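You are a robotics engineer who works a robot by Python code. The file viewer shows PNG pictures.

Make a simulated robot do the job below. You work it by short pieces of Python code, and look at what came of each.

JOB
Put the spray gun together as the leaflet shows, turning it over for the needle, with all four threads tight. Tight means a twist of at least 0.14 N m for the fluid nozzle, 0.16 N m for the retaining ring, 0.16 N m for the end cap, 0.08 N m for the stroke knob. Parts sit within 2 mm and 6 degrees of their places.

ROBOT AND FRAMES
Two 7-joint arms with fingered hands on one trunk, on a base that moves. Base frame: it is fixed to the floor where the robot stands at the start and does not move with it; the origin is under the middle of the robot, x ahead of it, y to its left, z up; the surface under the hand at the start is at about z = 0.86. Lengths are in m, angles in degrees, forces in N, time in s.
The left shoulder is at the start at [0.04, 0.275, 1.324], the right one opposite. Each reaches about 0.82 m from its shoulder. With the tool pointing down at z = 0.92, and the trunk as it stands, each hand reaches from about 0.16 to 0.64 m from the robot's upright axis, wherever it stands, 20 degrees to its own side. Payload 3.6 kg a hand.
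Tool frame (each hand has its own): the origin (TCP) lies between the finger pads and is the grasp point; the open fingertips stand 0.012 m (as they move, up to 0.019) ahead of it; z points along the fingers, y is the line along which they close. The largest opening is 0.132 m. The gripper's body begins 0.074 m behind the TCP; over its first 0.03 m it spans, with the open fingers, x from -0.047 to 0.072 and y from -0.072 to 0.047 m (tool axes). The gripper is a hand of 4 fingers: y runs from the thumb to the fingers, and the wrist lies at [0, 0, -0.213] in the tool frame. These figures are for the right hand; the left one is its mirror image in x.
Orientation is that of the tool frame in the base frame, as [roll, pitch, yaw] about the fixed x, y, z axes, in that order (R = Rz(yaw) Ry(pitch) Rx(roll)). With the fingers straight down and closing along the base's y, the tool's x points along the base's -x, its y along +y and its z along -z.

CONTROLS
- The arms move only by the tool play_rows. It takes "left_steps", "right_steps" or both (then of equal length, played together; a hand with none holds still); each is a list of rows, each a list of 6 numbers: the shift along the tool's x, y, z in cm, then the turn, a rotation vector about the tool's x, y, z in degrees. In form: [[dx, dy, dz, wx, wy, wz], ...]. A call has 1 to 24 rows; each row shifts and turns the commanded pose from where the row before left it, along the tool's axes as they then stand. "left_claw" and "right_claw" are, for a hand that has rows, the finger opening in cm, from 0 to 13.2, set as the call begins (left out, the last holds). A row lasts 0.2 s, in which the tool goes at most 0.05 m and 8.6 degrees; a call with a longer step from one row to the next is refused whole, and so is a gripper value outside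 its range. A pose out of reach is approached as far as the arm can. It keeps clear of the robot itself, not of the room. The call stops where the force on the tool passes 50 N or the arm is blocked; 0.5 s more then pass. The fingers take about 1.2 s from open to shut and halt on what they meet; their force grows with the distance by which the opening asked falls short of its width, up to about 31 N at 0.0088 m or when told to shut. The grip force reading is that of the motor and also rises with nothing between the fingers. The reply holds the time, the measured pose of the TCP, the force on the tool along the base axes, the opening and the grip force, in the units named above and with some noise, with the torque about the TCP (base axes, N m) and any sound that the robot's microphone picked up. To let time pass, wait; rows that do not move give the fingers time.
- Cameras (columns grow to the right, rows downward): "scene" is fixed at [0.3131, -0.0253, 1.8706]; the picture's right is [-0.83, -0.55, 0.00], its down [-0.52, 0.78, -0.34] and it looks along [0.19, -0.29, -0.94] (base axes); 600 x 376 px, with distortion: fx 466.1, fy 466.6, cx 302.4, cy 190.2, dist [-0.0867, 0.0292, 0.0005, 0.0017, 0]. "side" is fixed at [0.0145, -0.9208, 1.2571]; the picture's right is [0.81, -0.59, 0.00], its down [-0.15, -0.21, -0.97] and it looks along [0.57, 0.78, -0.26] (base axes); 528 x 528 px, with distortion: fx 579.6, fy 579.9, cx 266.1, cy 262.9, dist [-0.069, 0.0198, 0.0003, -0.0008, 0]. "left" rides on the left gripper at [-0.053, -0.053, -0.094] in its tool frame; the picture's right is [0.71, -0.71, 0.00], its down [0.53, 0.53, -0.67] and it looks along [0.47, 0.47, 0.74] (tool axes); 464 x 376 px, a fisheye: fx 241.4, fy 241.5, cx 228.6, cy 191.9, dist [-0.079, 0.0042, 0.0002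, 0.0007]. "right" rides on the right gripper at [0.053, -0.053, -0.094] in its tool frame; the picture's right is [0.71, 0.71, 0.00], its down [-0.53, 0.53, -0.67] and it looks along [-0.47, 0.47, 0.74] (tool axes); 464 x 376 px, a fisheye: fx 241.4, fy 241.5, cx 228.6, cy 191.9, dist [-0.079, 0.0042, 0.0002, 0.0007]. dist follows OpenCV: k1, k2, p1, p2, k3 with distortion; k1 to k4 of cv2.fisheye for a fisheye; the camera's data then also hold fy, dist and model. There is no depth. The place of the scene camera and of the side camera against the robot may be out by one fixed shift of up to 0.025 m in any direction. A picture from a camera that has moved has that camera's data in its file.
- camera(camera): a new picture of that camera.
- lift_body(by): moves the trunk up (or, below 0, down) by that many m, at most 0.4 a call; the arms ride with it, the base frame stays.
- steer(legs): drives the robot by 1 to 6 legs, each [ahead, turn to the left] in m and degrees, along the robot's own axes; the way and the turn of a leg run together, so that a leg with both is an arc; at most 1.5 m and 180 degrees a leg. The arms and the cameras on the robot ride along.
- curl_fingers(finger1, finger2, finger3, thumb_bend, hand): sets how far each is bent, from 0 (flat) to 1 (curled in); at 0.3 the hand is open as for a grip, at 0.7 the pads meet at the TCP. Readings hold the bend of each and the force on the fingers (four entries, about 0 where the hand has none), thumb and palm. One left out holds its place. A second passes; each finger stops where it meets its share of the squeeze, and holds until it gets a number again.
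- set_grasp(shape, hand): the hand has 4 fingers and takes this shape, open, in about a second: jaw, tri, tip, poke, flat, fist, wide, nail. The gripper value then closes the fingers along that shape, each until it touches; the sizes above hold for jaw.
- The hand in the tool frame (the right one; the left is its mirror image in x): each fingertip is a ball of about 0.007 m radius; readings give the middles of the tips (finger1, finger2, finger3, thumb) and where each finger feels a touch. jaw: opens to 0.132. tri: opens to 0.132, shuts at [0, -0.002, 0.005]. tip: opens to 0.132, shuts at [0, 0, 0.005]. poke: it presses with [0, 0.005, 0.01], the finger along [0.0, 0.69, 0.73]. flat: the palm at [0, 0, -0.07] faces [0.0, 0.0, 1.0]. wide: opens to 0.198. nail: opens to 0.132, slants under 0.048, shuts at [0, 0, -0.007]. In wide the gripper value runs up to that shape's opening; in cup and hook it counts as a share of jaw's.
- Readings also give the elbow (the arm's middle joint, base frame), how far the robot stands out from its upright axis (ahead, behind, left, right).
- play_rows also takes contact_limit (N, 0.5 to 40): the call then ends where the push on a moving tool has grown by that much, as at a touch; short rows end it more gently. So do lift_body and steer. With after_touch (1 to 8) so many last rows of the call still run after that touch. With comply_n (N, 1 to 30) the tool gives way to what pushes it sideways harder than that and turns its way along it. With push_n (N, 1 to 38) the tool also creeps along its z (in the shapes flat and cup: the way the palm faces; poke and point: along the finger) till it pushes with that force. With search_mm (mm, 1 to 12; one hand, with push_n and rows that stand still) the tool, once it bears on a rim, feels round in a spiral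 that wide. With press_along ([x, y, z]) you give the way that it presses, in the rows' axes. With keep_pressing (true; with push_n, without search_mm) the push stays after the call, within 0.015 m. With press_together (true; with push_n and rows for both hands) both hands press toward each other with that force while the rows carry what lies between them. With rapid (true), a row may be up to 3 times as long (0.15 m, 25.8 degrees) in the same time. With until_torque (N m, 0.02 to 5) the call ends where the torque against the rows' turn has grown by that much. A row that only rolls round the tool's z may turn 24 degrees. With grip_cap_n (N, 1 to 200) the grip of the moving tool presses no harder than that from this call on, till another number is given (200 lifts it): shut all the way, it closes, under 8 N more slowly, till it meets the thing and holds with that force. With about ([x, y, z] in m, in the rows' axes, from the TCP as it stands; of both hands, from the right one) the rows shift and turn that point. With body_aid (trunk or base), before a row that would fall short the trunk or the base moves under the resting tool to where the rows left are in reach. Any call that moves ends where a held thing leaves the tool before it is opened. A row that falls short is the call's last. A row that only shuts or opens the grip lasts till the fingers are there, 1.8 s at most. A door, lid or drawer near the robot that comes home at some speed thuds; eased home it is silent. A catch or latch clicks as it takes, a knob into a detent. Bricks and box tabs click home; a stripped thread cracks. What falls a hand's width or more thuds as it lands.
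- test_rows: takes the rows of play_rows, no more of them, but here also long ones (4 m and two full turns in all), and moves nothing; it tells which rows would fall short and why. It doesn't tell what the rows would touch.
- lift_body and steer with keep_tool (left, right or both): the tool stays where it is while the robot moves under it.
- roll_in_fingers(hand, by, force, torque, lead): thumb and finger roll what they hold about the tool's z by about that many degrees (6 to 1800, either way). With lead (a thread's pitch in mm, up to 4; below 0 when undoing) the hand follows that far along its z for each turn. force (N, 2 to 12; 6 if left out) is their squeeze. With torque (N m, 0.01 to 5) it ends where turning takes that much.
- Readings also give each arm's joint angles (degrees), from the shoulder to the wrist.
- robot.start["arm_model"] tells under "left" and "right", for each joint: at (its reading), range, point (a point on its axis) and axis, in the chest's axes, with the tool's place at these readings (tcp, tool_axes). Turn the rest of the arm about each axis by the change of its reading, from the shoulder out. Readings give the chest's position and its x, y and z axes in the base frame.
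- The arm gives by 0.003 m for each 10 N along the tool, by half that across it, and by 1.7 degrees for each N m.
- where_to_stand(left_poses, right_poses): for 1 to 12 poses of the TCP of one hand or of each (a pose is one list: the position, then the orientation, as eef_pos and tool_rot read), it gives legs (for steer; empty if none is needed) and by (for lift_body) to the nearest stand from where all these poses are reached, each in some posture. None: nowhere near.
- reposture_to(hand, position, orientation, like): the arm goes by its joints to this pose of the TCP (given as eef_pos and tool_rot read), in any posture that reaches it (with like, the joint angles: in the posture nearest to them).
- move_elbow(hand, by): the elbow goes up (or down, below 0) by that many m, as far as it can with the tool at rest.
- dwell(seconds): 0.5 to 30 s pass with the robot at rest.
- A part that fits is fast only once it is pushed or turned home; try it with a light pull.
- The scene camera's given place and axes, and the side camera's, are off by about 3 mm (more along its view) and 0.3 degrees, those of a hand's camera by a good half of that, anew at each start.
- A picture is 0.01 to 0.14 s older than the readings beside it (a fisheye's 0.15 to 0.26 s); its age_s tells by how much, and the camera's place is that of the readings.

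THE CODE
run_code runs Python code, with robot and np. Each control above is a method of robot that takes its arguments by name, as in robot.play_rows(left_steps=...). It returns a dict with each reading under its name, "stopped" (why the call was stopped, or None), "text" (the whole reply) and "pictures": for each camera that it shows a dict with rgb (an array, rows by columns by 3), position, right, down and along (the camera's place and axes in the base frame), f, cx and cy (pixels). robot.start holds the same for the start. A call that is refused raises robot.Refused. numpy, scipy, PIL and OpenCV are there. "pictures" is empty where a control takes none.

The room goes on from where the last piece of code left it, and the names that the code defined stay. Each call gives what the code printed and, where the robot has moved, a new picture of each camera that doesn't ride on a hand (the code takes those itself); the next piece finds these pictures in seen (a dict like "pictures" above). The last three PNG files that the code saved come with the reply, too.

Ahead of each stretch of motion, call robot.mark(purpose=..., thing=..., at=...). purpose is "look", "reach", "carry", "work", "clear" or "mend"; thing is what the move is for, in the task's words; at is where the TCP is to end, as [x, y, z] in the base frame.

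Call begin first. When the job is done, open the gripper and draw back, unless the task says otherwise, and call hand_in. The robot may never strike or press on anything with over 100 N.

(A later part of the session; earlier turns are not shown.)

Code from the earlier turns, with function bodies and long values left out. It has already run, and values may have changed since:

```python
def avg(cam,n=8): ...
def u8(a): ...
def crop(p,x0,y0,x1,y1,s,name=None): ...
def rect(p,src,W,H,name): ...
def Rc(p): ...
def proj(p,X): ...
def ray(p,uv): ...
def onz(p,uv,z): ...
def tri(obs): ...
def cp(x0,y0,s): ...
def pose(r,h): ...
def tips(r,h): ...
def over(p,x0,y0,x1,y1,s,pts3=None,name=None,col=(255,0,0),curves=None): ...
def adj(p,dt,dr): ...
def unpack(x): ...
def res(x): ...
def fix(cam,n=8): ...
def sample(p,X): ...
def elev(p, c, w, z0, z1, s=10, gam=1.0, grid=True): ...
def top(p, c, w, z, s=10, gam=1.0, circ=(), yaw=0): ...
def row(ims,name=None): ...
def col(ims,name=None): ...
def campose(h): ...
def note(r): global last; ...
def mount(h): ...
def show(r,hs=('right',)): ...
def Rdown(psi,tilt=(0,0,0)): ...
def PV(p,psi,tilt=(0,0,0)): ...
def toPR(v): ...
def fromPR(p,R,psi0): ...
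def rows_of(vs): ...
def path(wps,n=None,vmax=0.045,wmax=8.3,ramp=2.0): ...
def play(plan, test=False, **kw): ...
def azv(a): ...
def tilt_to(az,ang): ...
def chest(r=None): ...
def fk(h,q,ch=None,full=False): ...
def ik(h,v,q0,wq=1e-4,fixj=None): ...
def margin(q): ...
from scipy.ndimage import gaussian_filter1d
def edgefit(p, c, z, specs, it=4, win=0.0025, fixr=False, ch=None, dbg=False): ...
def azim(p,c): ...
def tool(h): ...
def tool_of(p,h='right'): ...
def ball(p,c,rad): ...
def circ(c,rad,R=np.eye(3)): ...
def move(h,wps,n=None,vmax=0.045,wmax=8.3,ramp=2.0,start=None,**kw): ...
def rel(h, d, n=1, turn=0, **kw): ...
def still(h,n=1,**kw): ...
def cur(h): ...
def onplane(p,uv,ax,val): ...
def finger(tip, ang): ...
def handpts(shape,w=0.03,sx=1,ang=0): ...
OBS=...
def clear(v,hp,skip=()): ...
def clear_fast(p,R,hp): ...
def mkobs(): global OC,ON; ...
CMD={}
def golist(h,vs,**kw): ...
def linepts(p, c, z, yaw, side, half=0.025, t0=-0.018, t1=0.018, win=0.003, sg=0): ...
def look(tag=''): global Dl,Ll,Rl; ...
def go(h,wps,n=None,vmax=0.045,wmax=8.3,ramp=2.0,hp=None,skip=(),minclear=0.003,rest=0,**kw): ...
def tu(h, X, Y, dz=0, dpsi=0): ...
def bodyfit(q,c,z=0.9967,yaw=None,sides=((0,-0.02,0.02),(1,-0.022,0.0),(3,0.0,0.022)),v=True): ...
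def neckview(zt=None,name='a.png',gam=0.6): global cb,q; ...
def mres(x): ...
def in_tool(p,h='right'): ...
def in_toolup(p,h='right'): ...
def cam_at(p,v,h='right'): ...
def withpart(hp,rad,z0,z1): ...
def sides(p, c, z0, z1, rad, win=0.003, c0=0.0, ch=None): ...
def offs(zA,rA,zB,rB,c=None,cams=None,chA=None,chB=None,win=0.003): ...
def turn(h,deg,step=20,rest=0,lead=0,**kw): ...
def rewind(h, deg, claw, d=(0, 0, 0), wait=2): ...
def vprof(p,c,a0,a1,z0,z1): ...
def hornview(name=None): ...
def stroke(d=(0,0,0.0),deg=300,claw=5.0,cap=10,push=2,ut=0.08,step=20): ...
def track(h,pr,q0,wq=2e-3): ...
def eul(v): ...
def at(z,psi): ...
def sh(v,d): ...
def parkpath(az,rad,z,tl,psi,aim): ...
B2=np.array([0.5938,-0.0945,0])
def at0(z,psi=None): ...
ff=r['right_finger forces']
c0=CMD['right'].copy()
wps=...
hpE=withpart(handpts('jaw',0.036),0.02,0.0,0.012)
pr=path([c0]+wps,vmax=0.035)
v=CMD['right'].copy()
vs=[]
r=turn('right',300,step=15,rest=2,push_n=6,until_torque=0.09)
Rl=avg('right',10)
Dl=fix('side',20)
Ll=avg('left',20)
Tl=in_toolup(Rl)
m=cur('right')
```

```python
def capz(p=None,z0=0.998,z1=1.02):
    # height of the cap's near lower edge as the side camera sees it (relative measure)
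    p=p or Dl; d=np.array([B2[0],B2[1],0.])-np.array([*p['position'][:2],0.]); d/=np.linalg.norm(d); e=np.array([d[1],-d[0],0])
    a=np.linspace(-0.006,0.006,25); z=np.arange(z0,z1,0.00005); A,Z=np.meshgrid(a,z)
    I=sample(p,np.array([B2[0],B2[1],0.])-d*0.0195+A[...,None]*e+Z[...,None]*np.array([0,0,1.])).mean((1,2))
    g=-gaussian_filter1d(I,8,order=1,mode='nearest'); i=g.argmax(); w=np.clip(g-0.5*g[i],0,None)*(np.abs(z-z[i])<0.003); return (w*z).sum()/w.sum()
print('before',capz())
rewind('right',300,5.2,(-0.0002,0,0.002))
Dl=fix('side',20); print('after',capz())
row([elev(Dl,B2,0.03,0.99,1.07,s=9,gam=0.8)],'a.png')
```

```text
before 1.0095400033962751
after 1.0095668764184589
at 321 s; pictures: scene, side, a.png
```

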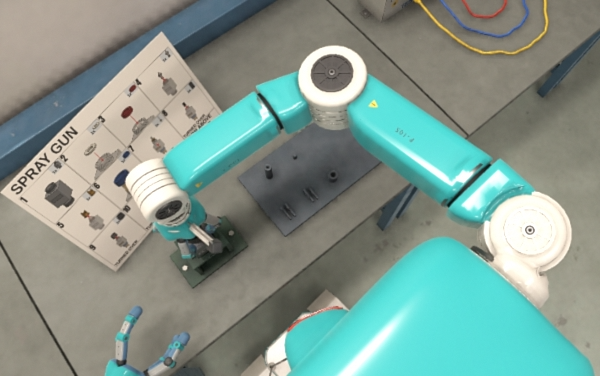

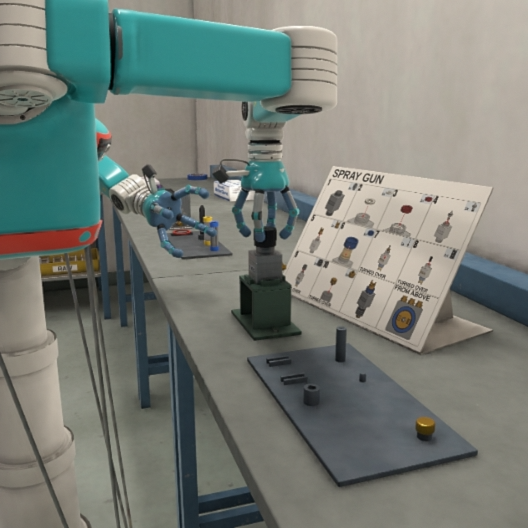

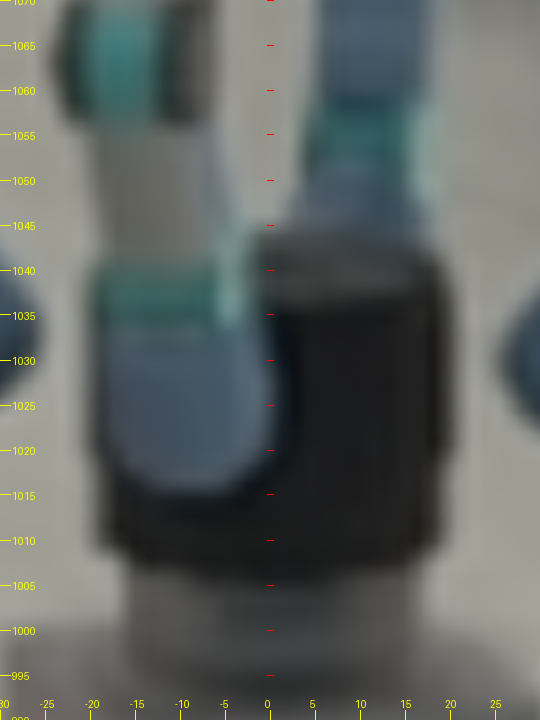

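```python
r=still('right',3,right_claw=0,grip_cap_n=9); print(r['right_gripper_width'],r['right_finger forces'],r['right_wrist_force'])
r=turn('right',300,step=16,rest=2,push_n=2.5,until_torque=0.08); print(r['stopped'],r['right_wrist_torque'],r.get('right_mean force'))
Dl=fix('side',20); print('cap',capz())
if not r['stopped']:
    f=r['right_mean force']
    r=stroke((float(np.clip(f[0]*0.0002,-0.0005,0.0005)),float(np.clip(f[1]*0.0002,-0.0005,0.0005)),0.0008),claw=5.2,cap=9,push=2.5,step=16)
    Dl=fix('side',20); print('cap',capz())
show(r)
row([elev(Dl,B2,0.03,0.99,1.07,s=9,gam=0.8)],'a.png')
```

```text
0.0373 [7.7, 8.6, 7.4, 0.1, 7.1, 0.1] [-0.2, 0.9, -0.7]
turned 300.0 now [  0.5929  -0.0954   1.0353  -0.1466   0.0124   0.     189.2762]
None [0.01, 0.05, 0.03] [-1.47, -0.05, 2.21]
cap 1.008205153757054
grip w 0.0365 [7.9, 8.9, 7.3, 0.1, 6.8, 0.0] [0.4, 1.4, 0.0]
turned 300.1 now [  0.5937  -0.0951   1.0335   0.0283   0.0872   0.     189.4566]
None [0.03, 0.03, 0.03] [1.01, 1.52, 2.69] 0.038
cap 1.0073772964873637
t 337.8 stopped: None
right pos [0.5935, -0.0947, 1.0329] rot [-180.0, 0.0, -170.5] F [1.0, 0.8, 2.3] T [0.03, 0.03, 0.03] w 0.038 gf 9.2 jaw
   ff [8.2, 9.3, 8.7, 0.1, 7.9, 0.0] tips [[0.0238, 0.0005, 0.0055], [0.0005, 0.0245, 0.0043], [-0.0237, 0.0001, 0.0048], [-0.0003, -0.0236, 0.0047]] q [84.0, 19.6, -78.0, 83.3, -94.5, 83.9, 148.3]
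   extra {'left_mean force': [0.16, 0.02, 0.36], 'right_mean force': [1.01, 1.52, 2.69], 'right_touch': [[0.0198, 0.0002, 0.0049], [0.0, 0.0201, 0.005], [-0.0197, -0.0005, 0.0044], [0.0004, -0.0202, 0.004]], "right joints allow a turn about the tool's z of": [20.0, -320.0]}
at 338 s; pictures: scene, side, a.png
```

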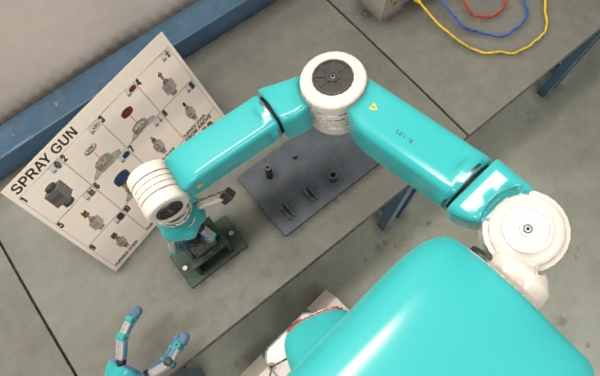

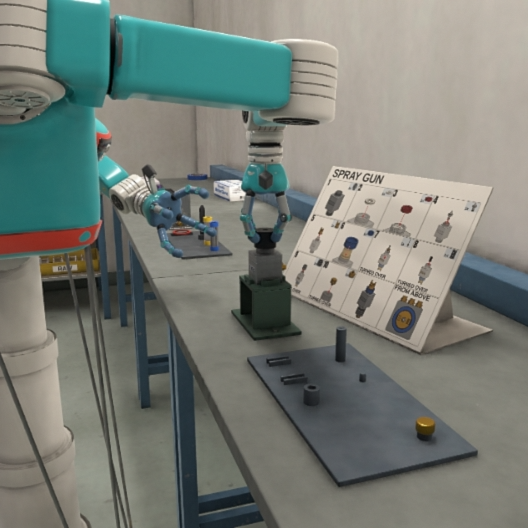

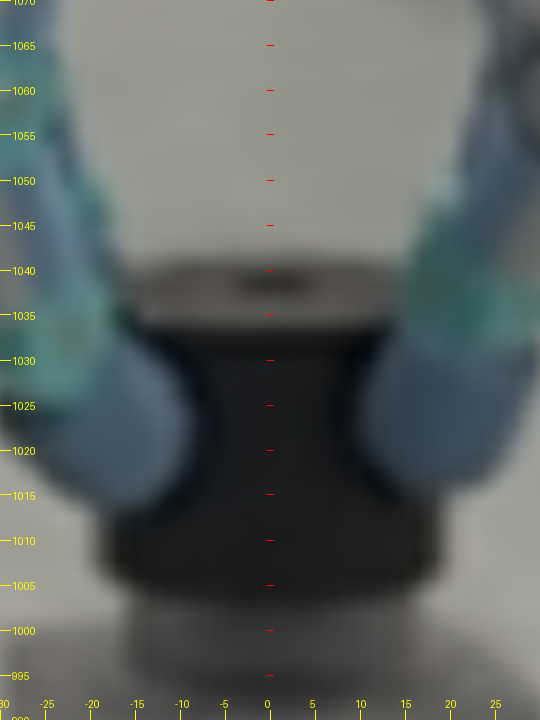

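```python
for k in range(3):
    f=r['right_mean force']
    r=stroke((float(np.clip(f[0]*0.00015,-0.0004,0.0004)),float(np.clip(f[1]*0.00015,-0.0004,0.0004)),0.0009),claw=5.2,cap=9,push=2.0,step=14)
    Dl=fix('side',20); print('cap',capz())
    if r['stopped']: break
show(r)
row([elev(Dl,B2,0.03,0.99,1.07,s=9,gam=0.8)],'a.png')
```

```text
grip w 0.0352 [7.7, 8.2, 7.1, 0.0, 9.0, 0.1] [-0.9, 0.7, 0.2]
turned 300.0 now [  0.5941  -0.0956   1.0319  -0.1712  -0.1187  -0.     189.2725]
None [-0.05, -0.04, 0.01] [1.99, -0.71, 2.13] 0.0354
cap 1.0062225828739615
grip w 0.0363 [7.4, 8.1, 7.4, 0.0, 8.6, 0.0] [-1.1, -1.2, -0.7]
turned 300.2 now [  0.5933  -0.0962   1.0284  -0.1939  -0.132   -0.     189.2074]
None [0.03, 0.0, 0.04] [1.72, -0.77, 1.93] 0.0369
cap 1.0052592263177569
grip w 0.0355 [5.4, 5.3, 4.2, 0.0, 5.6, 0.0] [-0.3, 0.8, -0.6]
turned 208.8 now [  0.5949  -0.0942   1.028    0.2224  -0.2662   0.     280.2355]
stopped in row 17 (right hand): the torque grew by the amount asked; the commanded pose is now the measured one [0.0, -0.01, -0.12] None 0.0355
cap 1.004235401945265
t 369.4 stopped: stopped in row 17 (right hand): the torque grew by the amount asked; the commanded pose is now the measured one
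right pos [0.5954, -0.0942, 1.028] rot [-179.7, 0.2, -79.8] F [-0.4, 1.9, 2.7] T [0.0, -0.01, -0.12] w 0.0355 gf 9.1 jaw
   ff [8.2, 8.8, 7.8, 0.0, 9.2, 0.0] tips [[0.0249, 0.0008, 0.0051], [-0.0006, 0.0241, 0.0045], [-0.024, -0.0007, 0.005], [-0.0004, -0.0234, 0.0047]] q [86.0, 19.9, -81.5, 83.2, -92.3, 80.4, 57.9]
   extra {'right_touch': [[0.0198, -0.0004, 0.0046], [0.0002, 0.0195, 0.0052], [-0.0193, 0.0004, 0.0049], [0.0001, -0.0189, 0.0047]], "right joints allow a turn about the tool's z of": [110.0, -230.0], 'stopped in row 17 (right hand)': 'the torque grew by the amount asked; the commanded pose is now the measured one'}
at 369 s; pictures: scene, side, a.png
```

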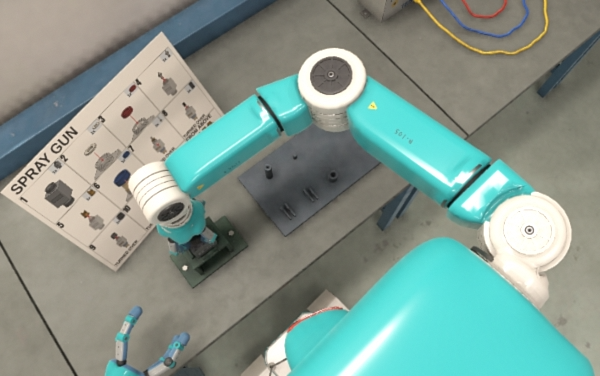

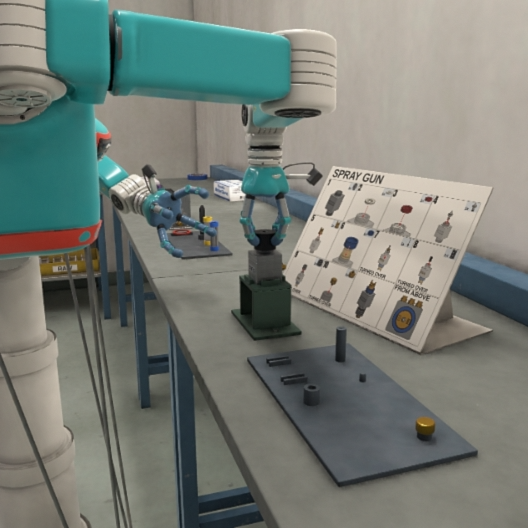

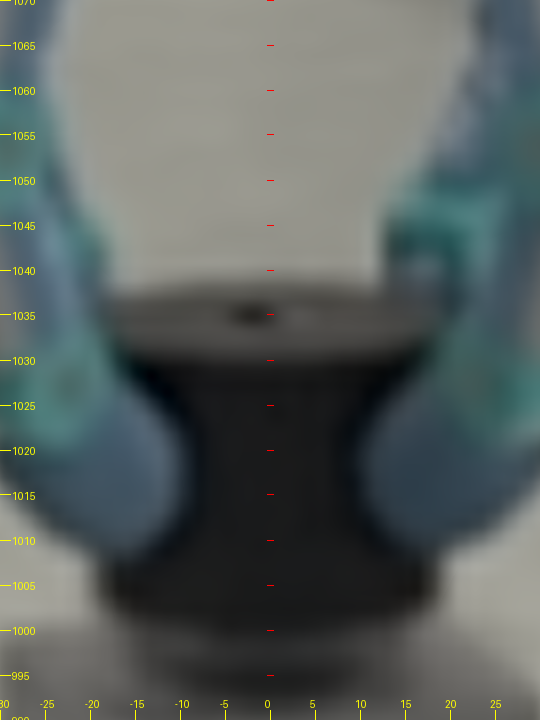

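```python
r=turn('right',34,step=2,until_torque=0.29); print(r['stopped'],r['right_wrist_torque'],r['right_wrist_force'])
r=still('right',1); print(r['right_wrist_torque'],r['right_wrist_force'],r['right_finger forces']); show(r)
Dl=fix('side',20); print('cap',capz())
```

```text
turned 30.6 now [  0.5946  -0.0939   1.0279   0.3898  -0.195    0.     249.6188]
stopped in row 17 (right hand): the torque grew by the amount asked; the commanded pose is now the measured one [0.01, 0.01, 0.18] [1.2, 2.1, 2.5]
[0.03, -0.01, 0.15] [1.1, 1.9, 2.1] [7.2, 9.7, 8.4, 0.1, 10.3, 0.0]
t 374.9 stopped: None
right pos [0.5955, -0.0939, 1.0278] rot [180.0, 0.4, -110.4] F [1.1, 1.9, 2.1] T [0.03, -0.01, 0.15] w 0.0354 gf 8.4 jaw
   ff [7.2, 9.7, 8.4, 0.1, 10.3, 0.0] tips [[0.0249, 0.0008, 0.0051], [0.0, 0.0251, 0.005], [-0.024, -0.0007, 0.005], [-0.0004, -0.0234, 0.0047]] q [85.6, 19.8, -81.1, 83.2, -92.6, 80.6, 88.4]
   extra {'left_mean force': [-0.32, 0.08, -0.29], 'right_mean force': [0.89, 2.33, 2.34], 'right_touch': [[0.0217, -0.0002, 0.0053], [0.0003, 0.0198, 0.005], [-0.0192, 0.0003, 0.0052], [-0.0004, -0.0204, 0.0056]], "right joints allow a turn about the tool's z of": [80.0, -260.0]}
cap 1.0043554302846176
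at 375 s; pictures: scene, side
```

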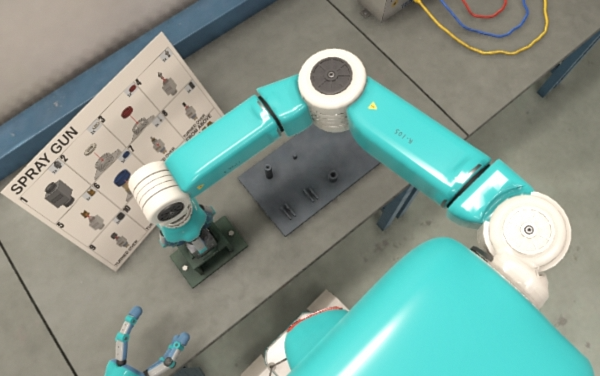

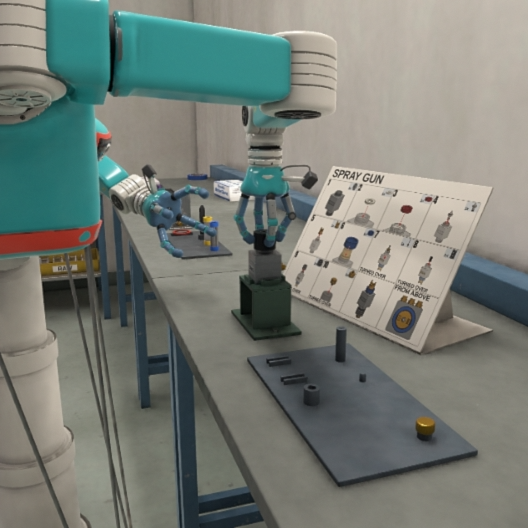

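```python
r=turn('right',36,step=2,until_torque=0.11,grip_cap_n=13); print(r['stopped'],r['right_wrist_torque'],r['right_wrist_force'])
r=still('right',1); print(r['right_wrist_torque'],r['right_wrist_force'],r['right_finger forces']); show(r)
Dl=fix('side',20); print('cap',capz())
```

```text
turned 2.5 now [  0.595   -0.0942   1.0271   0.4781  -0.1259   0.     247.066 ]
stopped in row 3 (right hand): the torque grew by the amount asked; the commanded pose is now the measured one [0.0, -0.02, 0.13] [1.2, 1.8, 2.2]
[-0.01, 0.0, 0.14] [0.6, 2.7, 2.4] [10.5, 13.1, 11.8, 0.0, 14.0, 0.1]
t 376.6 stopped: None
right pos [0.5956, -0.0939, 1.0276] rot [179.9, 0.5, -113.0] F [0.6, 2.7, 2.4] T [-0.01, 0.0, 0.14] w 0.0354 gf 13.0 jaw
   ff [10.5, 13.1, 11.8, 0.0, 14.0, 0.1] tips [[0.0249, 0.0008, 0.0051], [0.0001, 0.024, 0.0055], [-0.0231, 0.0, 0.0047], [0.0001, -0.0225, 0.0053]] q [85.6, 19.8, -81.0, 83.1, -92.6, 80.7, 90.9]
   extra {'left_mean force': [-0.15, 0.27, -0.3], 'right_mean force': [0.45, 2.14, 2.43], 'right_touch': [[0.0212, 0.0003, 0.0051], [-0.0002, 0.0207, 0.0049], [-0.0192, -0.0003, 0.0052], [0.0003, -0.0184, 0.005]], "right joints allow a turn about the tool's z of": [80.0, -260.0]}
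cap 1.0044120139239265
at 377 s; pictures: scene, side
```

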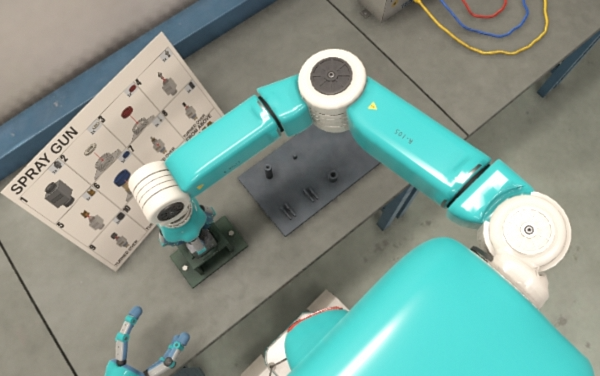

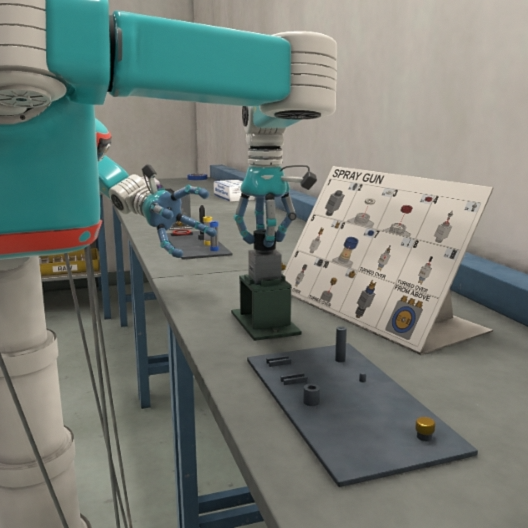

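```python
r=turn('right',24,step=2,rest=1,until_torque=0.17); print(r['stopped'],r['right_wrist_torque'],r['right_wrist_force'])
show(r)
Dl=fix('side',20); print('cap',capz())
```

```text
turned 3.9 now [  0.595   -0.0943   1.0279   0.3874  -0.0667   0.     243.0499]
stopped in row 3 (right hand): the torque grew by the amount asked; the commanded pose is now the measured one [0.0, -0.01, 0.27] [0.9, 2.4, 3.0]
t 378.1 stopped: stopped in row 3 (right hand): the torque grew by the amount asked; the commanded pose is now the measured one
right pos [0.5957, -0.0939, 1.0276] rot [179.9, 0.4, -116.9] F [0.9, 2.4, 3.0] T [0.0, -0.01, 0.27] w 0.0354 gf 13.0 jaw
   ff [10.3, 13.1, 11.9, 0.1, 14.0, 0.0] tips [[0.0249, 0.0008, 0.0051], [0.0001, 0.024, 0.0055], [-0.0231, 0.0, 0.0047], [0.0001, -0.0225, 0.0053]] q [85.5, 19.8, -81.0, 83.1, -92.6, 80.8, 94.9]
   extra {'right_touch': [[0.0209, -0.0005, 0.0048], [-0.0002, 0.0212, 0.0046], [-0.0193, 0.0006, 0.005], [-0.001, -0.0184, 0.0057]], "right joints allow a turn about the tool's z of": [80.0, -260.0], 'stopped in row 3 (right hand)': 'the torque grew by the amount asked; the commanded pose is now the measured one'}
cap 1.004433651572946
at 378 s; pictures: scene, side
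```

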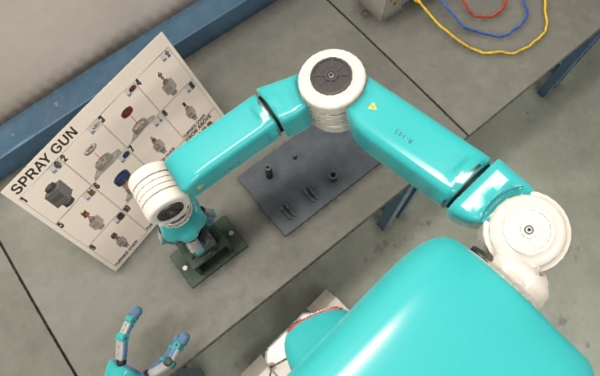

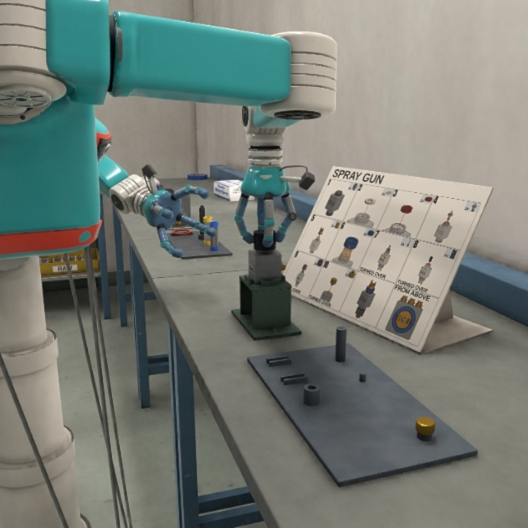

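```python
OBS['cap']=((B2[0],B2[1]),0.02,0.99,1.036); mkobs()
KN=np.array([0.5118,-0.5357])
m=cur('right'); c0=m.copy(); CMD['right']=m.copy()
robot.mark(purpose='clear',thing='end cap',at=[float(c0[0]),float(c0[1]),1.06])
r=golist('right',[at0(c0[2]+0.0003),at0(c0[2]+0.001,c0[6]+2),at0(1.036,c0[6]+8),at0(1.05,c0[6]+15)],right_claw=5.2)
robot.mark(purpose='reach',thing='stroke knob',at=[float(KN[0]),float(KN[1]),0.889])
wps=[PV([0.591,-0.115,1.072],272),PV([0.555,-0.33,1.04],320),PV([KN[0]+0.006,KN[1]+0.02,0.96],362),PV([KN[0]+0.002,KN[1],0.917],370)]
pr=path([CMD['right']]+wps,vmax=0.04); print(len(pr)-1); t=play({'right':pr},test=True)
assert 'every row is in reach' in t['text']
r=go('right',wps,vmax=0.04,rest=2,hp=handpts('jaw',0.035),right_claw=3.5); show(r)
Rl=avg('right',10); Dl=fix('side',20); Ll=avg('left',20); S=fix('scene',12); Tl=in_toolup(Rl); m=cur('right'); print(m)
row([elev(Dl,B2,0.035,0.98,1.05,s=8,gam=0.7),elev(Ll,B2,0.035,0.98,1.05,s=8,gam=0.7)],'a.png')
row([elev(Dl,np.r_[KN,0],0.035,0.86,0.93,s=8,gam=0.7),top(Tl,[0,0],0.025,0.890-m[2],s=12,gam=0.7,circ=(0.011,))],'b.png')
```

```text
17
every row is in reach
right fingertips at the last pose, as now bent (base frame): [[0.542, -0.529, 0.91], [0.516, -0.567, 0.91], [0.479, -0.539, 0.91], [0.505, -0.502, 0.91]]
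clearance (np.float64(0.0016220777524119222), 'cap') rows 17
Traceback (most recent call last):
  File "code143", line 10, in <module>
    r=go('right',wps,vmax=0.04,rest=2,hp=handpts('jaw',0.035),right_claw=3.5); show(r)
  File "code50", line 7, in go
    assert d[0]>minclear
           ^^^^^^^^^^^^^
AssertionError
at 381 s; pictures: scene, side
```

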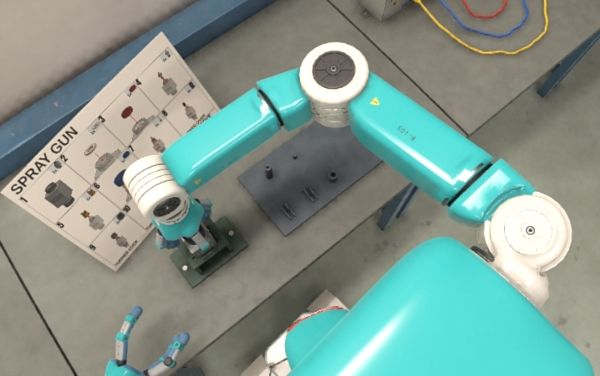

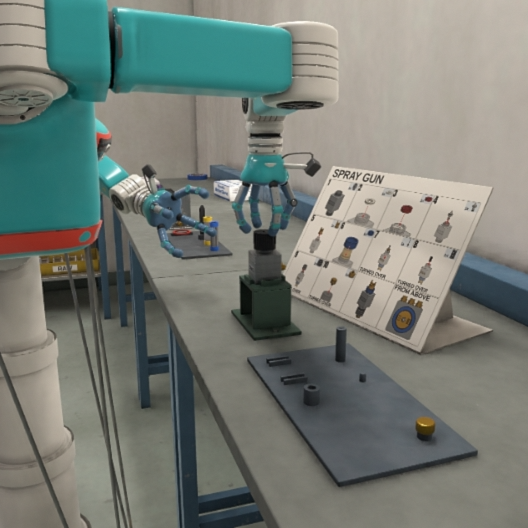

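```python
wps=[PV([0.594,-0.099,1.068],266),PV([0.586,-0.15,1.078],280),PV([0.555,-0.33,1.04],320),PV([KN[0]+0.006,KN[1]+0.02,0.96],362),PV([KN[0]+0.001,KN[1],0.917],370)]
r=go('right',wps,vmax=0.04,rest=2,hp=handpts('jaw',0.052)); show(r)
Rl=avg('right',10); Dl=fix('side',20); Ll=avg('left',20); S=fix('scene',12); Tl=in_toolup(Rl); m=cur('right'); print(m)
row([elev(Dl,B2,0.035,0.98,1.05,s=8,gam=0.7),elev(Ll,B2,0.035,0.98,1.05,s=8,gam=0.7)],'a.png')
row([elev(Dl,np.r_[KN,0],0.035,0.86,0.93,s=8,gam=0.7),top(Tl,[0,0],0.025,0.890-m[2],s=12,gam=0.7,circ=(0.011,))],'b.png')
```

```text
clearance (np.float64(0.006849085553149151), 'cap') rows 16
t 384.9 stopped: None
right pos [0.5088, -0.5333, 0.9149] rot [-180.0, -0.1, 9.6] F [-0.4, -0.4, -0.1] T [0.0, 0.0, -0.01] w 0.0521 gf 0.0 jaw
   ff [0.0, 0.1, 0.1, 0.0, 0.0, 0.0] tips [[0.0312, -0.0002, 0.0051], [0.0001, 0.0335, 0.0054], [-0.0321, 0.0, 0.0045], [-0.0001, -0.0333, 0.0051]] q [56.2, 72.2, -82.3, 89.6, -94.1, 60.0, -81.2]
   extra {'left_mean force': [-0.11, 0.08, -0.17], 'right_mean force': [-0.08, -0.11, -0.12], "right joints allow a turn about the tool's z of": [250.0, -90.0]}
[  0.5084  -0.5335   0.9153   0.0459  -0.138    0.     369.5706]
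at 385 s; pictures: scene, side, a.png, b.png
```

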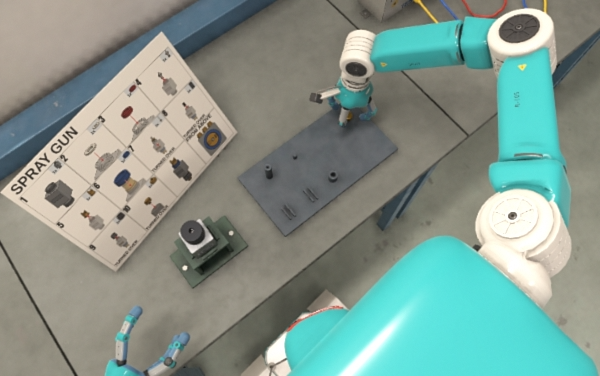

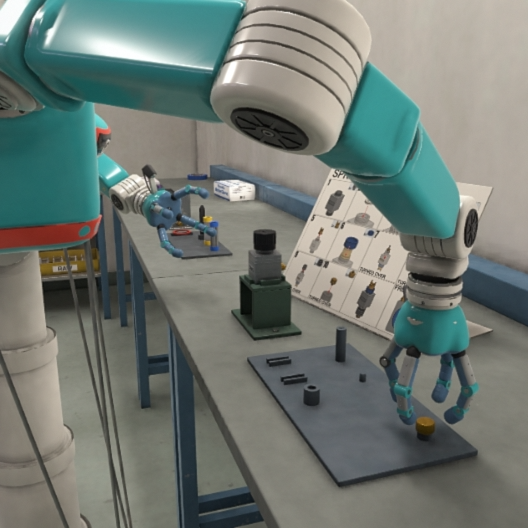

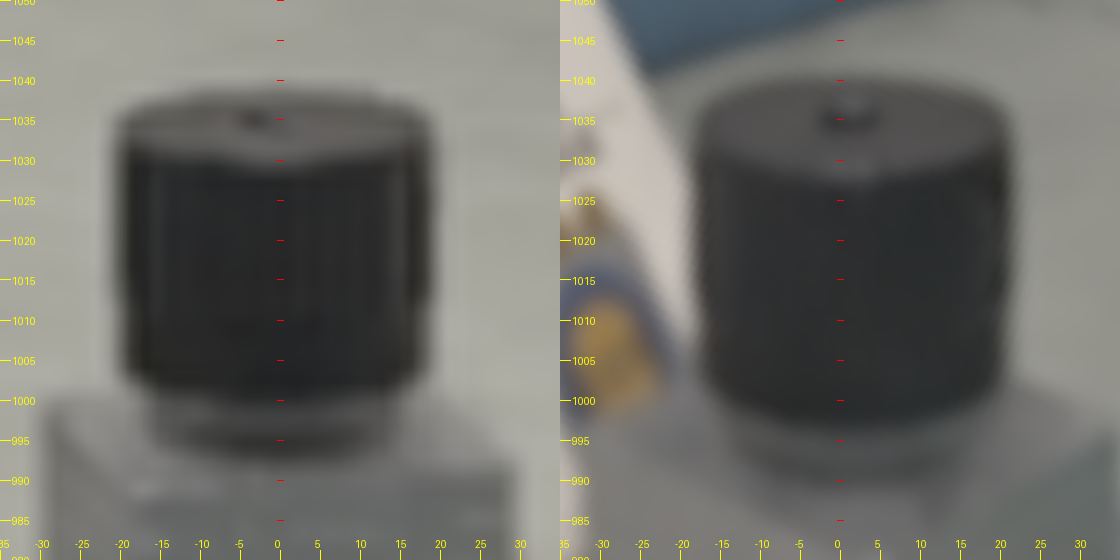

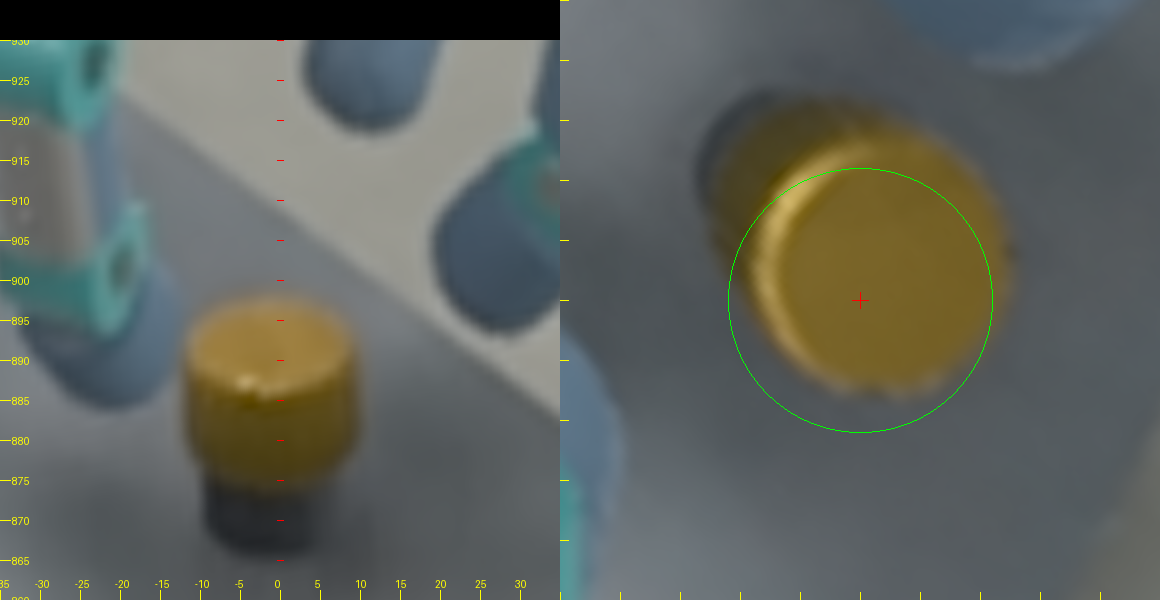

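```python
v=tu('right',0.0033,-0.0015); v[2]=0.8925+(CMD['right'][2]-m[2])
r=go('right',[v],vmax=0.008,rest=2,right_claw=3.4); show(r)
Rl=avg('right',12); Dl=fix('side',20); Tl=in_toolup(Rl); m=cur('right'); print(m)
for z in (-0.002,-0.001,0.0,0.001): print(edgefit(Tl,[0,0],z,[(0.0105,0,130,320,0)],win=0.002))
row([elev(Dl,np.r_[KN,0],0.035,0.86,0.93,s=8,gam=0.7),top(Tl,[0,0],0.025,-0.0005,s=12,gam=0.7,circ=(0.011,))],'b.png')
```

```text
t 386.5 stopped: None
right pos [0.5135, -0.5353, 0.8928] rot [-180.0, -0.1, 9.6] F [0.2, -0.3, -0.5] T [0.02, 0.02, -0.02] w 0.0339 gf 0.0 jaw
   ff [0.0, 0.0, 0.0, 0.0, 0.1, 0.0] tips [[0.0232, 0.0003, 0.0059], [0.0003, 0.0239, 0.0061], [-0.0223, 0.0002, 0.0054], [0.0001, -0.024, 0.0059]] q [54.6, 69.2, -82.7, 85.5, -94.7, 58.2, -82.5]
   extra {'left_mean force': [0.06, -0.02, -0.02], 'right_mean force': [0.0, -0.21, -0.07], "right joints allow a turn about the tool's z of": [250.0, -90.0]}
[  0.5127  -0.5355   0.8936   0.0623  -0.235    0.     369.5756]
(array([-0.0001,  0.0007, -0.002 ]), array([0.0109]), 0.14683712699394869)
(array([ 0.0004,  0.0013, -0.001 ]), array([0.0108]), 0.16540264384302344)
(array([0.0009, 0.0018, 0.    ]), array([0.0106]), 0.1671612836935078)
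(array([0.0015, 0.0023, 0.001 ]), array([0.0105]), 0.14556852153334385)
at 387 s; pictures: scene, side, b.png
```

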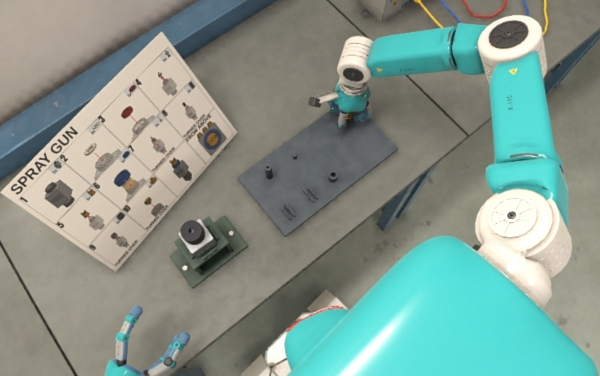

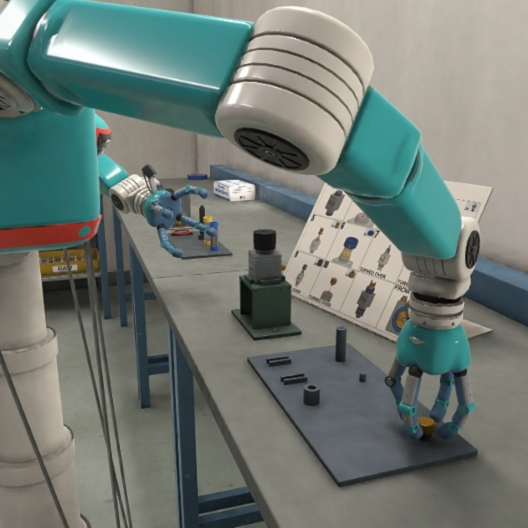

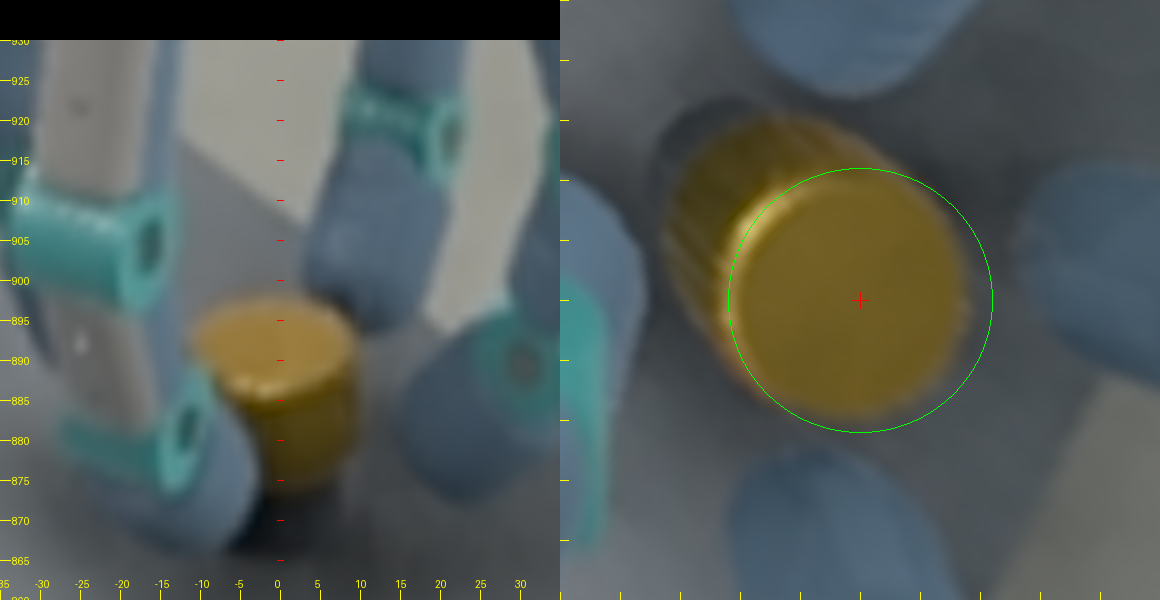

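```python
v=tu('right',0.0001,0.0009,-0.0013)
r=golist('right',[v])
r=still('right',3,right_claw=0,grip_cap_n=9); show(r)
Rl=avg('right',12); Dl=fix('side',20); Tl=in_toolup(Rl); m=cur('right'); print(m)
row([elev(Dl,np.r_[KN,0],0.035,0.86,0.93,s=8,gam=0.7),top(Tl,[0,0],0.025,0.0,s=12,gam=0.7,circ=(0.011,))],'b.png')
```

```text
t 388.6 stopped: None
right pos [0.5128, -0.5342, 0.8915] rot [-180.0, -0.1, 9.6] F [-0.6, 0.4, 0.3] T [-0.04, 0.02, -0.03] w 0.0184 gf 9.3 jaw
   ff [8.7, 8.3, 8.4, 0.0, 7.1, 0.0] tips [[0.0142, 0.0002, 0.005], [0.0005, 0.0136, 0.0049], [-0.0163, 0.0003, 0.0049], [-0.0003, -0.016, 0.0046]] q [54.5, 69.1, -82.7, 85.5, -94.8, 58.1, -82.3]
   extra {'left_mean force': [-0.1, 0.08, -0.29], 'right_mean force': [-0.03, -0.28, 0.27], 'right_touch': [[0.0098, 0.0003, 0.0054], [-0.0004, 0.0098, 0.0051], [-0.0123, -0.0002, 0.0047], [0.0005, -0.0116, 0.0056]], "right joints allow a turn about the tool's z of": [250.0, -90.0]}
[  0.5126  -0.5351   0.8916   0.0146  -0.2107   0.     369.6113]
at 389 s; pictures: scene, side, b.png
```

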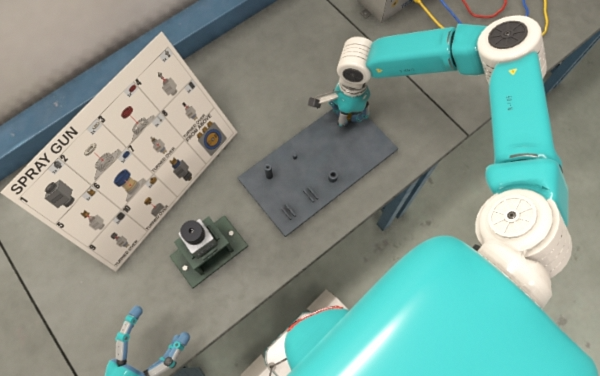

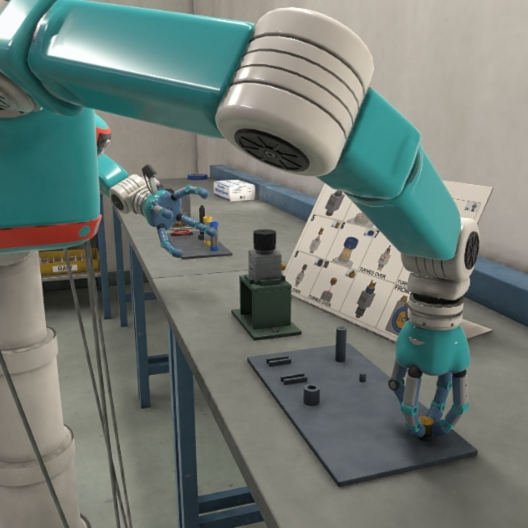

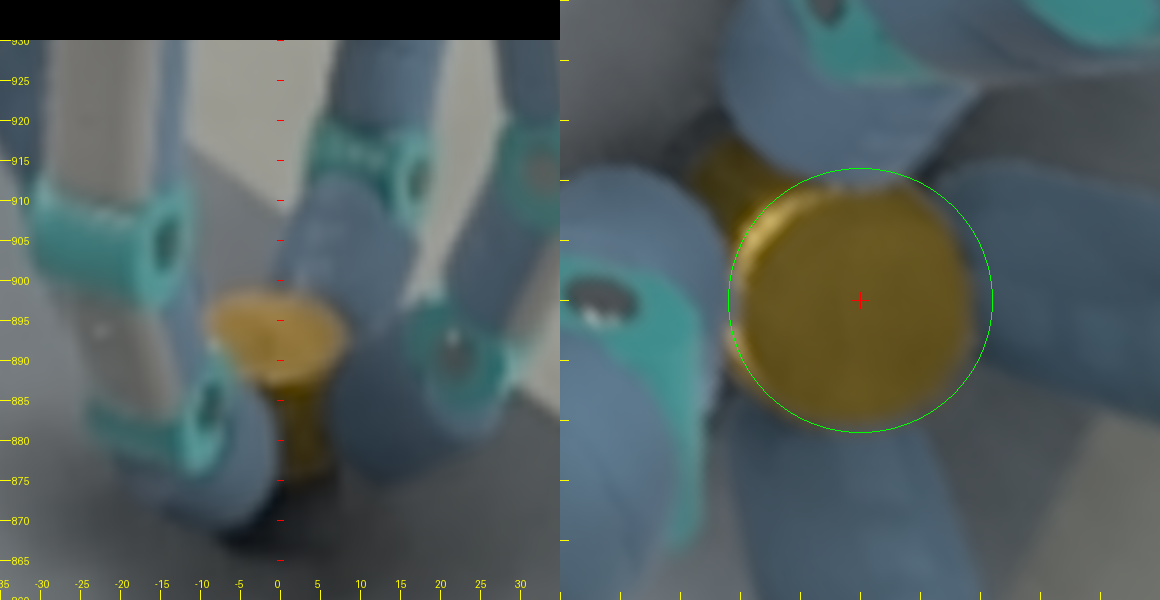

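```python
del OBS['knob']; mkobs()
c0=CMD['right'].copy(); print(c0,cur('right'))
robot.mark(purpose='carry',thing='stroke knob',at=[float(B2[0]),float(B2[1]),1.055])
wps=[PV([c0[0],c0[1],0.915],370),PV([c0[0]+0.003,c0[1]+0.012,0.96],375),PV([0.548,-0.34,1.06],425),PV([0.588,-0.135,1.088],480),PV([B2[0]+0.0005,B2[1],1.073],490),PV([B2[0]+0.0005,B2[1],1.064],490)]
hpK=withpart(handpts('jaw',0.02),0.005,0.0,0.017)
pr=path([c0]+wps,vmax=0.04); t=play({'right':pr},test=True); print(len(pr)-1)
assert 'every row is in reach' in t['text']
r=go('right',wps,vmax=0.04,rest=2,hp=hpK); show(r)
Rl=avg('right',10); Dl=fix('side',20); Ll=avg('left',20); Tl=in_toolup(Rl); m=cur('right'); print(m)
row([elev(Dl,B2,0.025,1.015,1.075,s=10,gam=0.7),elev(Ll,B2,0.025,1.015,1.075,s=10,gam=0.7),elev(Rl,B2,0.025,1.015,1.075,s=10,gam=0.7)],'a.png')
crop(Rl,0,0,464,376,2,'b.png')
```

```text
[  0.5163  -0.5357   0.8929   0.       0.       0.     370.    ] [  0.5126  -0.5351   0.8916   0.0146  -0.2107   0.     369.6113]
every row is in reach
right fingertips at the last pose, as now bent (base frame): [[0.585, -0.083, 1.058], [0.605, -0.085, 1.058], [0.604, -0.106, 1.058], [0.581, -0.104, 1.058]]
18
clearance (np.float64(0.006000000000000121), 'cap') rows 18
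t 392.7 stopped: None
right pos [0.5961, -0.0931, 1.063] rot [179.9, -0.2, 129.4] F [-0.3, -0.2, -1.1] T [-0.01, 0.03, -0.02] w 0.0184 gf 8.6 jaw
   ff [8.5, 7.9, 8.3, 0.0, 7.1, 0.1] tips [[0.0142, 0.0002, 0.005], [0.0005, 0.0136, 0.0049], [-0.0163, 0.0003, 0.0049], [-0.0003, -0.016, 0.0046]] q [86.6, 20.2, -77.9, 83.3, -91.8, 84.3, -151.5]
   extra {'left_mean force': [-0.44, -0.15, -0.15], 'right_mean force': [-0.2, 0.08, -0.48], 'right_touch': [[0.0095, 0.0002, 0.0054], [0.0006, 0.0099, 0.0051], [-0.011, -0.0002, 0.0054], [-0.0007, -0.0105, 0.005]], "right joints allow a turn about the tool's z of": [320.0, -20.0]}
[  0.596   -0.0942   1.0628   0.2141   0.0921   0.     489.2627]
at 393 s; pictures: scene, side, a.png, b.png
```

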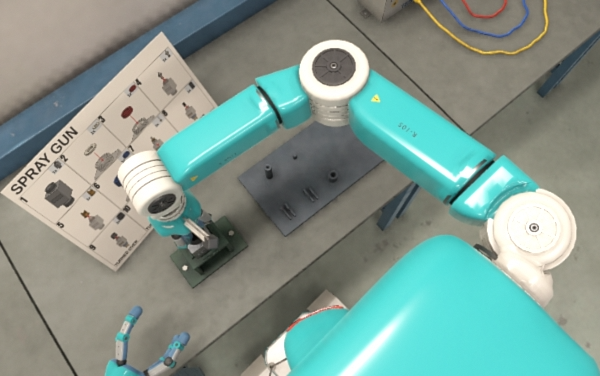

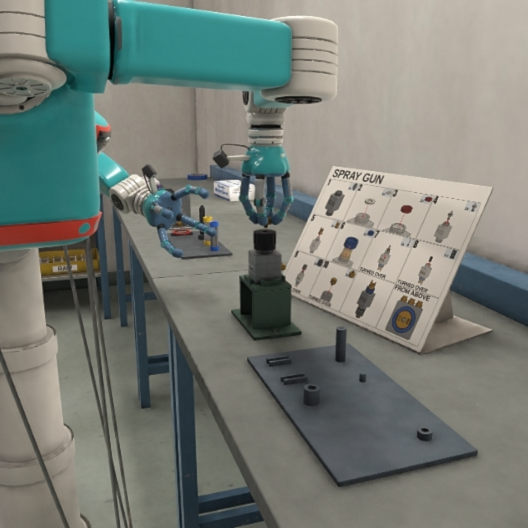

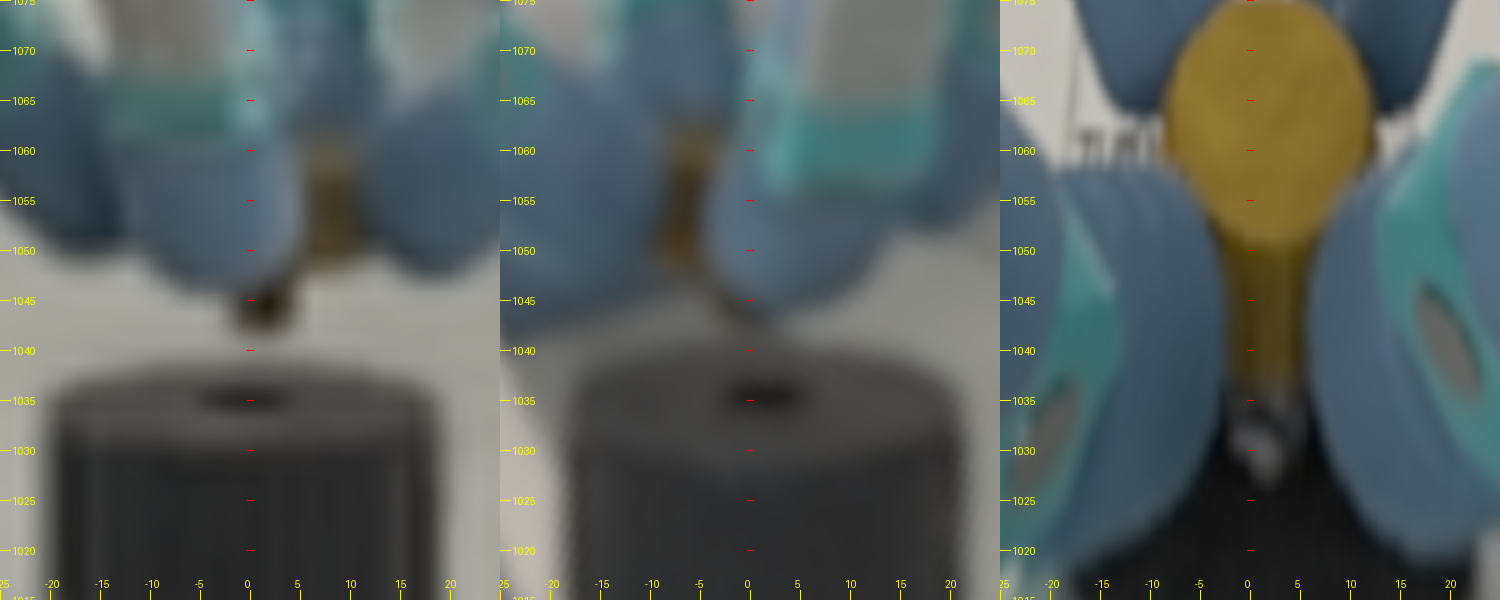

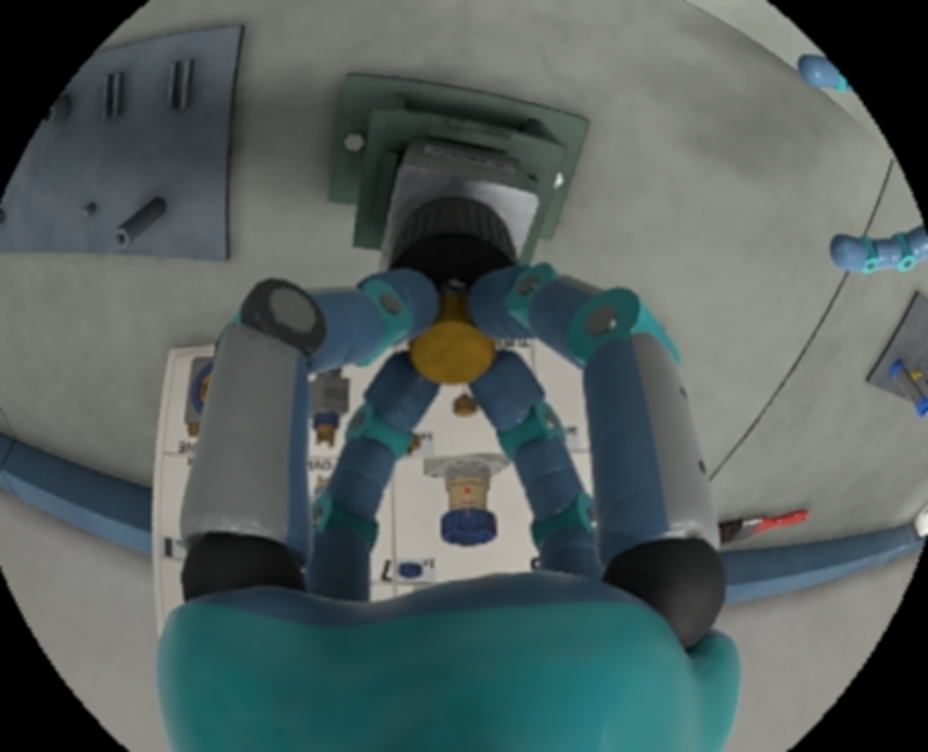

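```python
v=CMD['right'].copy(); v[0]-=0.0018; v[1]+=0.0008; v[2]-=0.0045
a=CMD['right']+(v-CMD['right'])*0.6
r=golist('right',[a,v,v,v]); show(r)
Rl=avg('right',10); Dl=fix('side',24); Ll=avg('left',24); Tl=in_toolup(Rl); m=cur('right'); print(m)
row([elev(Dl,B2,0.025,1.015,1.075,s=10,gam=0.7),elev(Ll,B2,0.025,1.015,1.075,s=10,gam=0.7)],'a.png')
print(sides(Dl,B2,1.012,1.028,0.02)[:2],sides(Ll,B2,1.012,1.028,0.02)[:2])
zc=1.035+0.002-m[2]
row([top(Tl,[0,0],0.025,zc,s=12,gam=0.5,circ=(0.02,)),top(Tl,[0,0],0.025,0.001,s=12,gam=0.7,circ=(0.011,))],'b.png')
```

```text
t 393.6 stopped: None
right pos [0.593, -0.0932, 1.0572] rot [-180.0, 0.0, 129.5] F [-0.2, 0.8, -1.0] T [-0.01, 0.0, -0.02] w 0.0184 gf 8.5 jaw
   ff [8.6, 7.8, 8.3, 0.1, 7.0, 0.0] tips [[0.0142, 0.0002, 0.005], [0.0005, 0.0136, 0.0049], [-0.0163, 0.0003, 0.0049], [-0.0003, -0.016, 0.0046]] q [86.3, 20.1, -78.4, 83.9, -92.3, 84.0, -151.1]
   extra {'left_mean force': [-0.02, 0.25, -0.11], 'right_mean force': [-0.24, -0.35, -0.37], 'right_touch': [[0.01, 0.0001, 0.0053], [0.0004, 0.0096, 0.0051], [-0.0112, -0.0001, 0.0054], [0.0003, -0.0108, 0.005]], "right joints allow a turn about the tool's z of": [320.0, -20.0]}
[  0.5923  -0.0935   1.0572  -0.0122   0.0645   0.     489.4897]
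(np.float64(-0.0006247371843131864), np.float64(0.039994216505714754)) (np.float64(0.0015112553752384475), np.float64(0.04042743428718996))
at 394 s; pictures: scene, side, a.png, b.png
```

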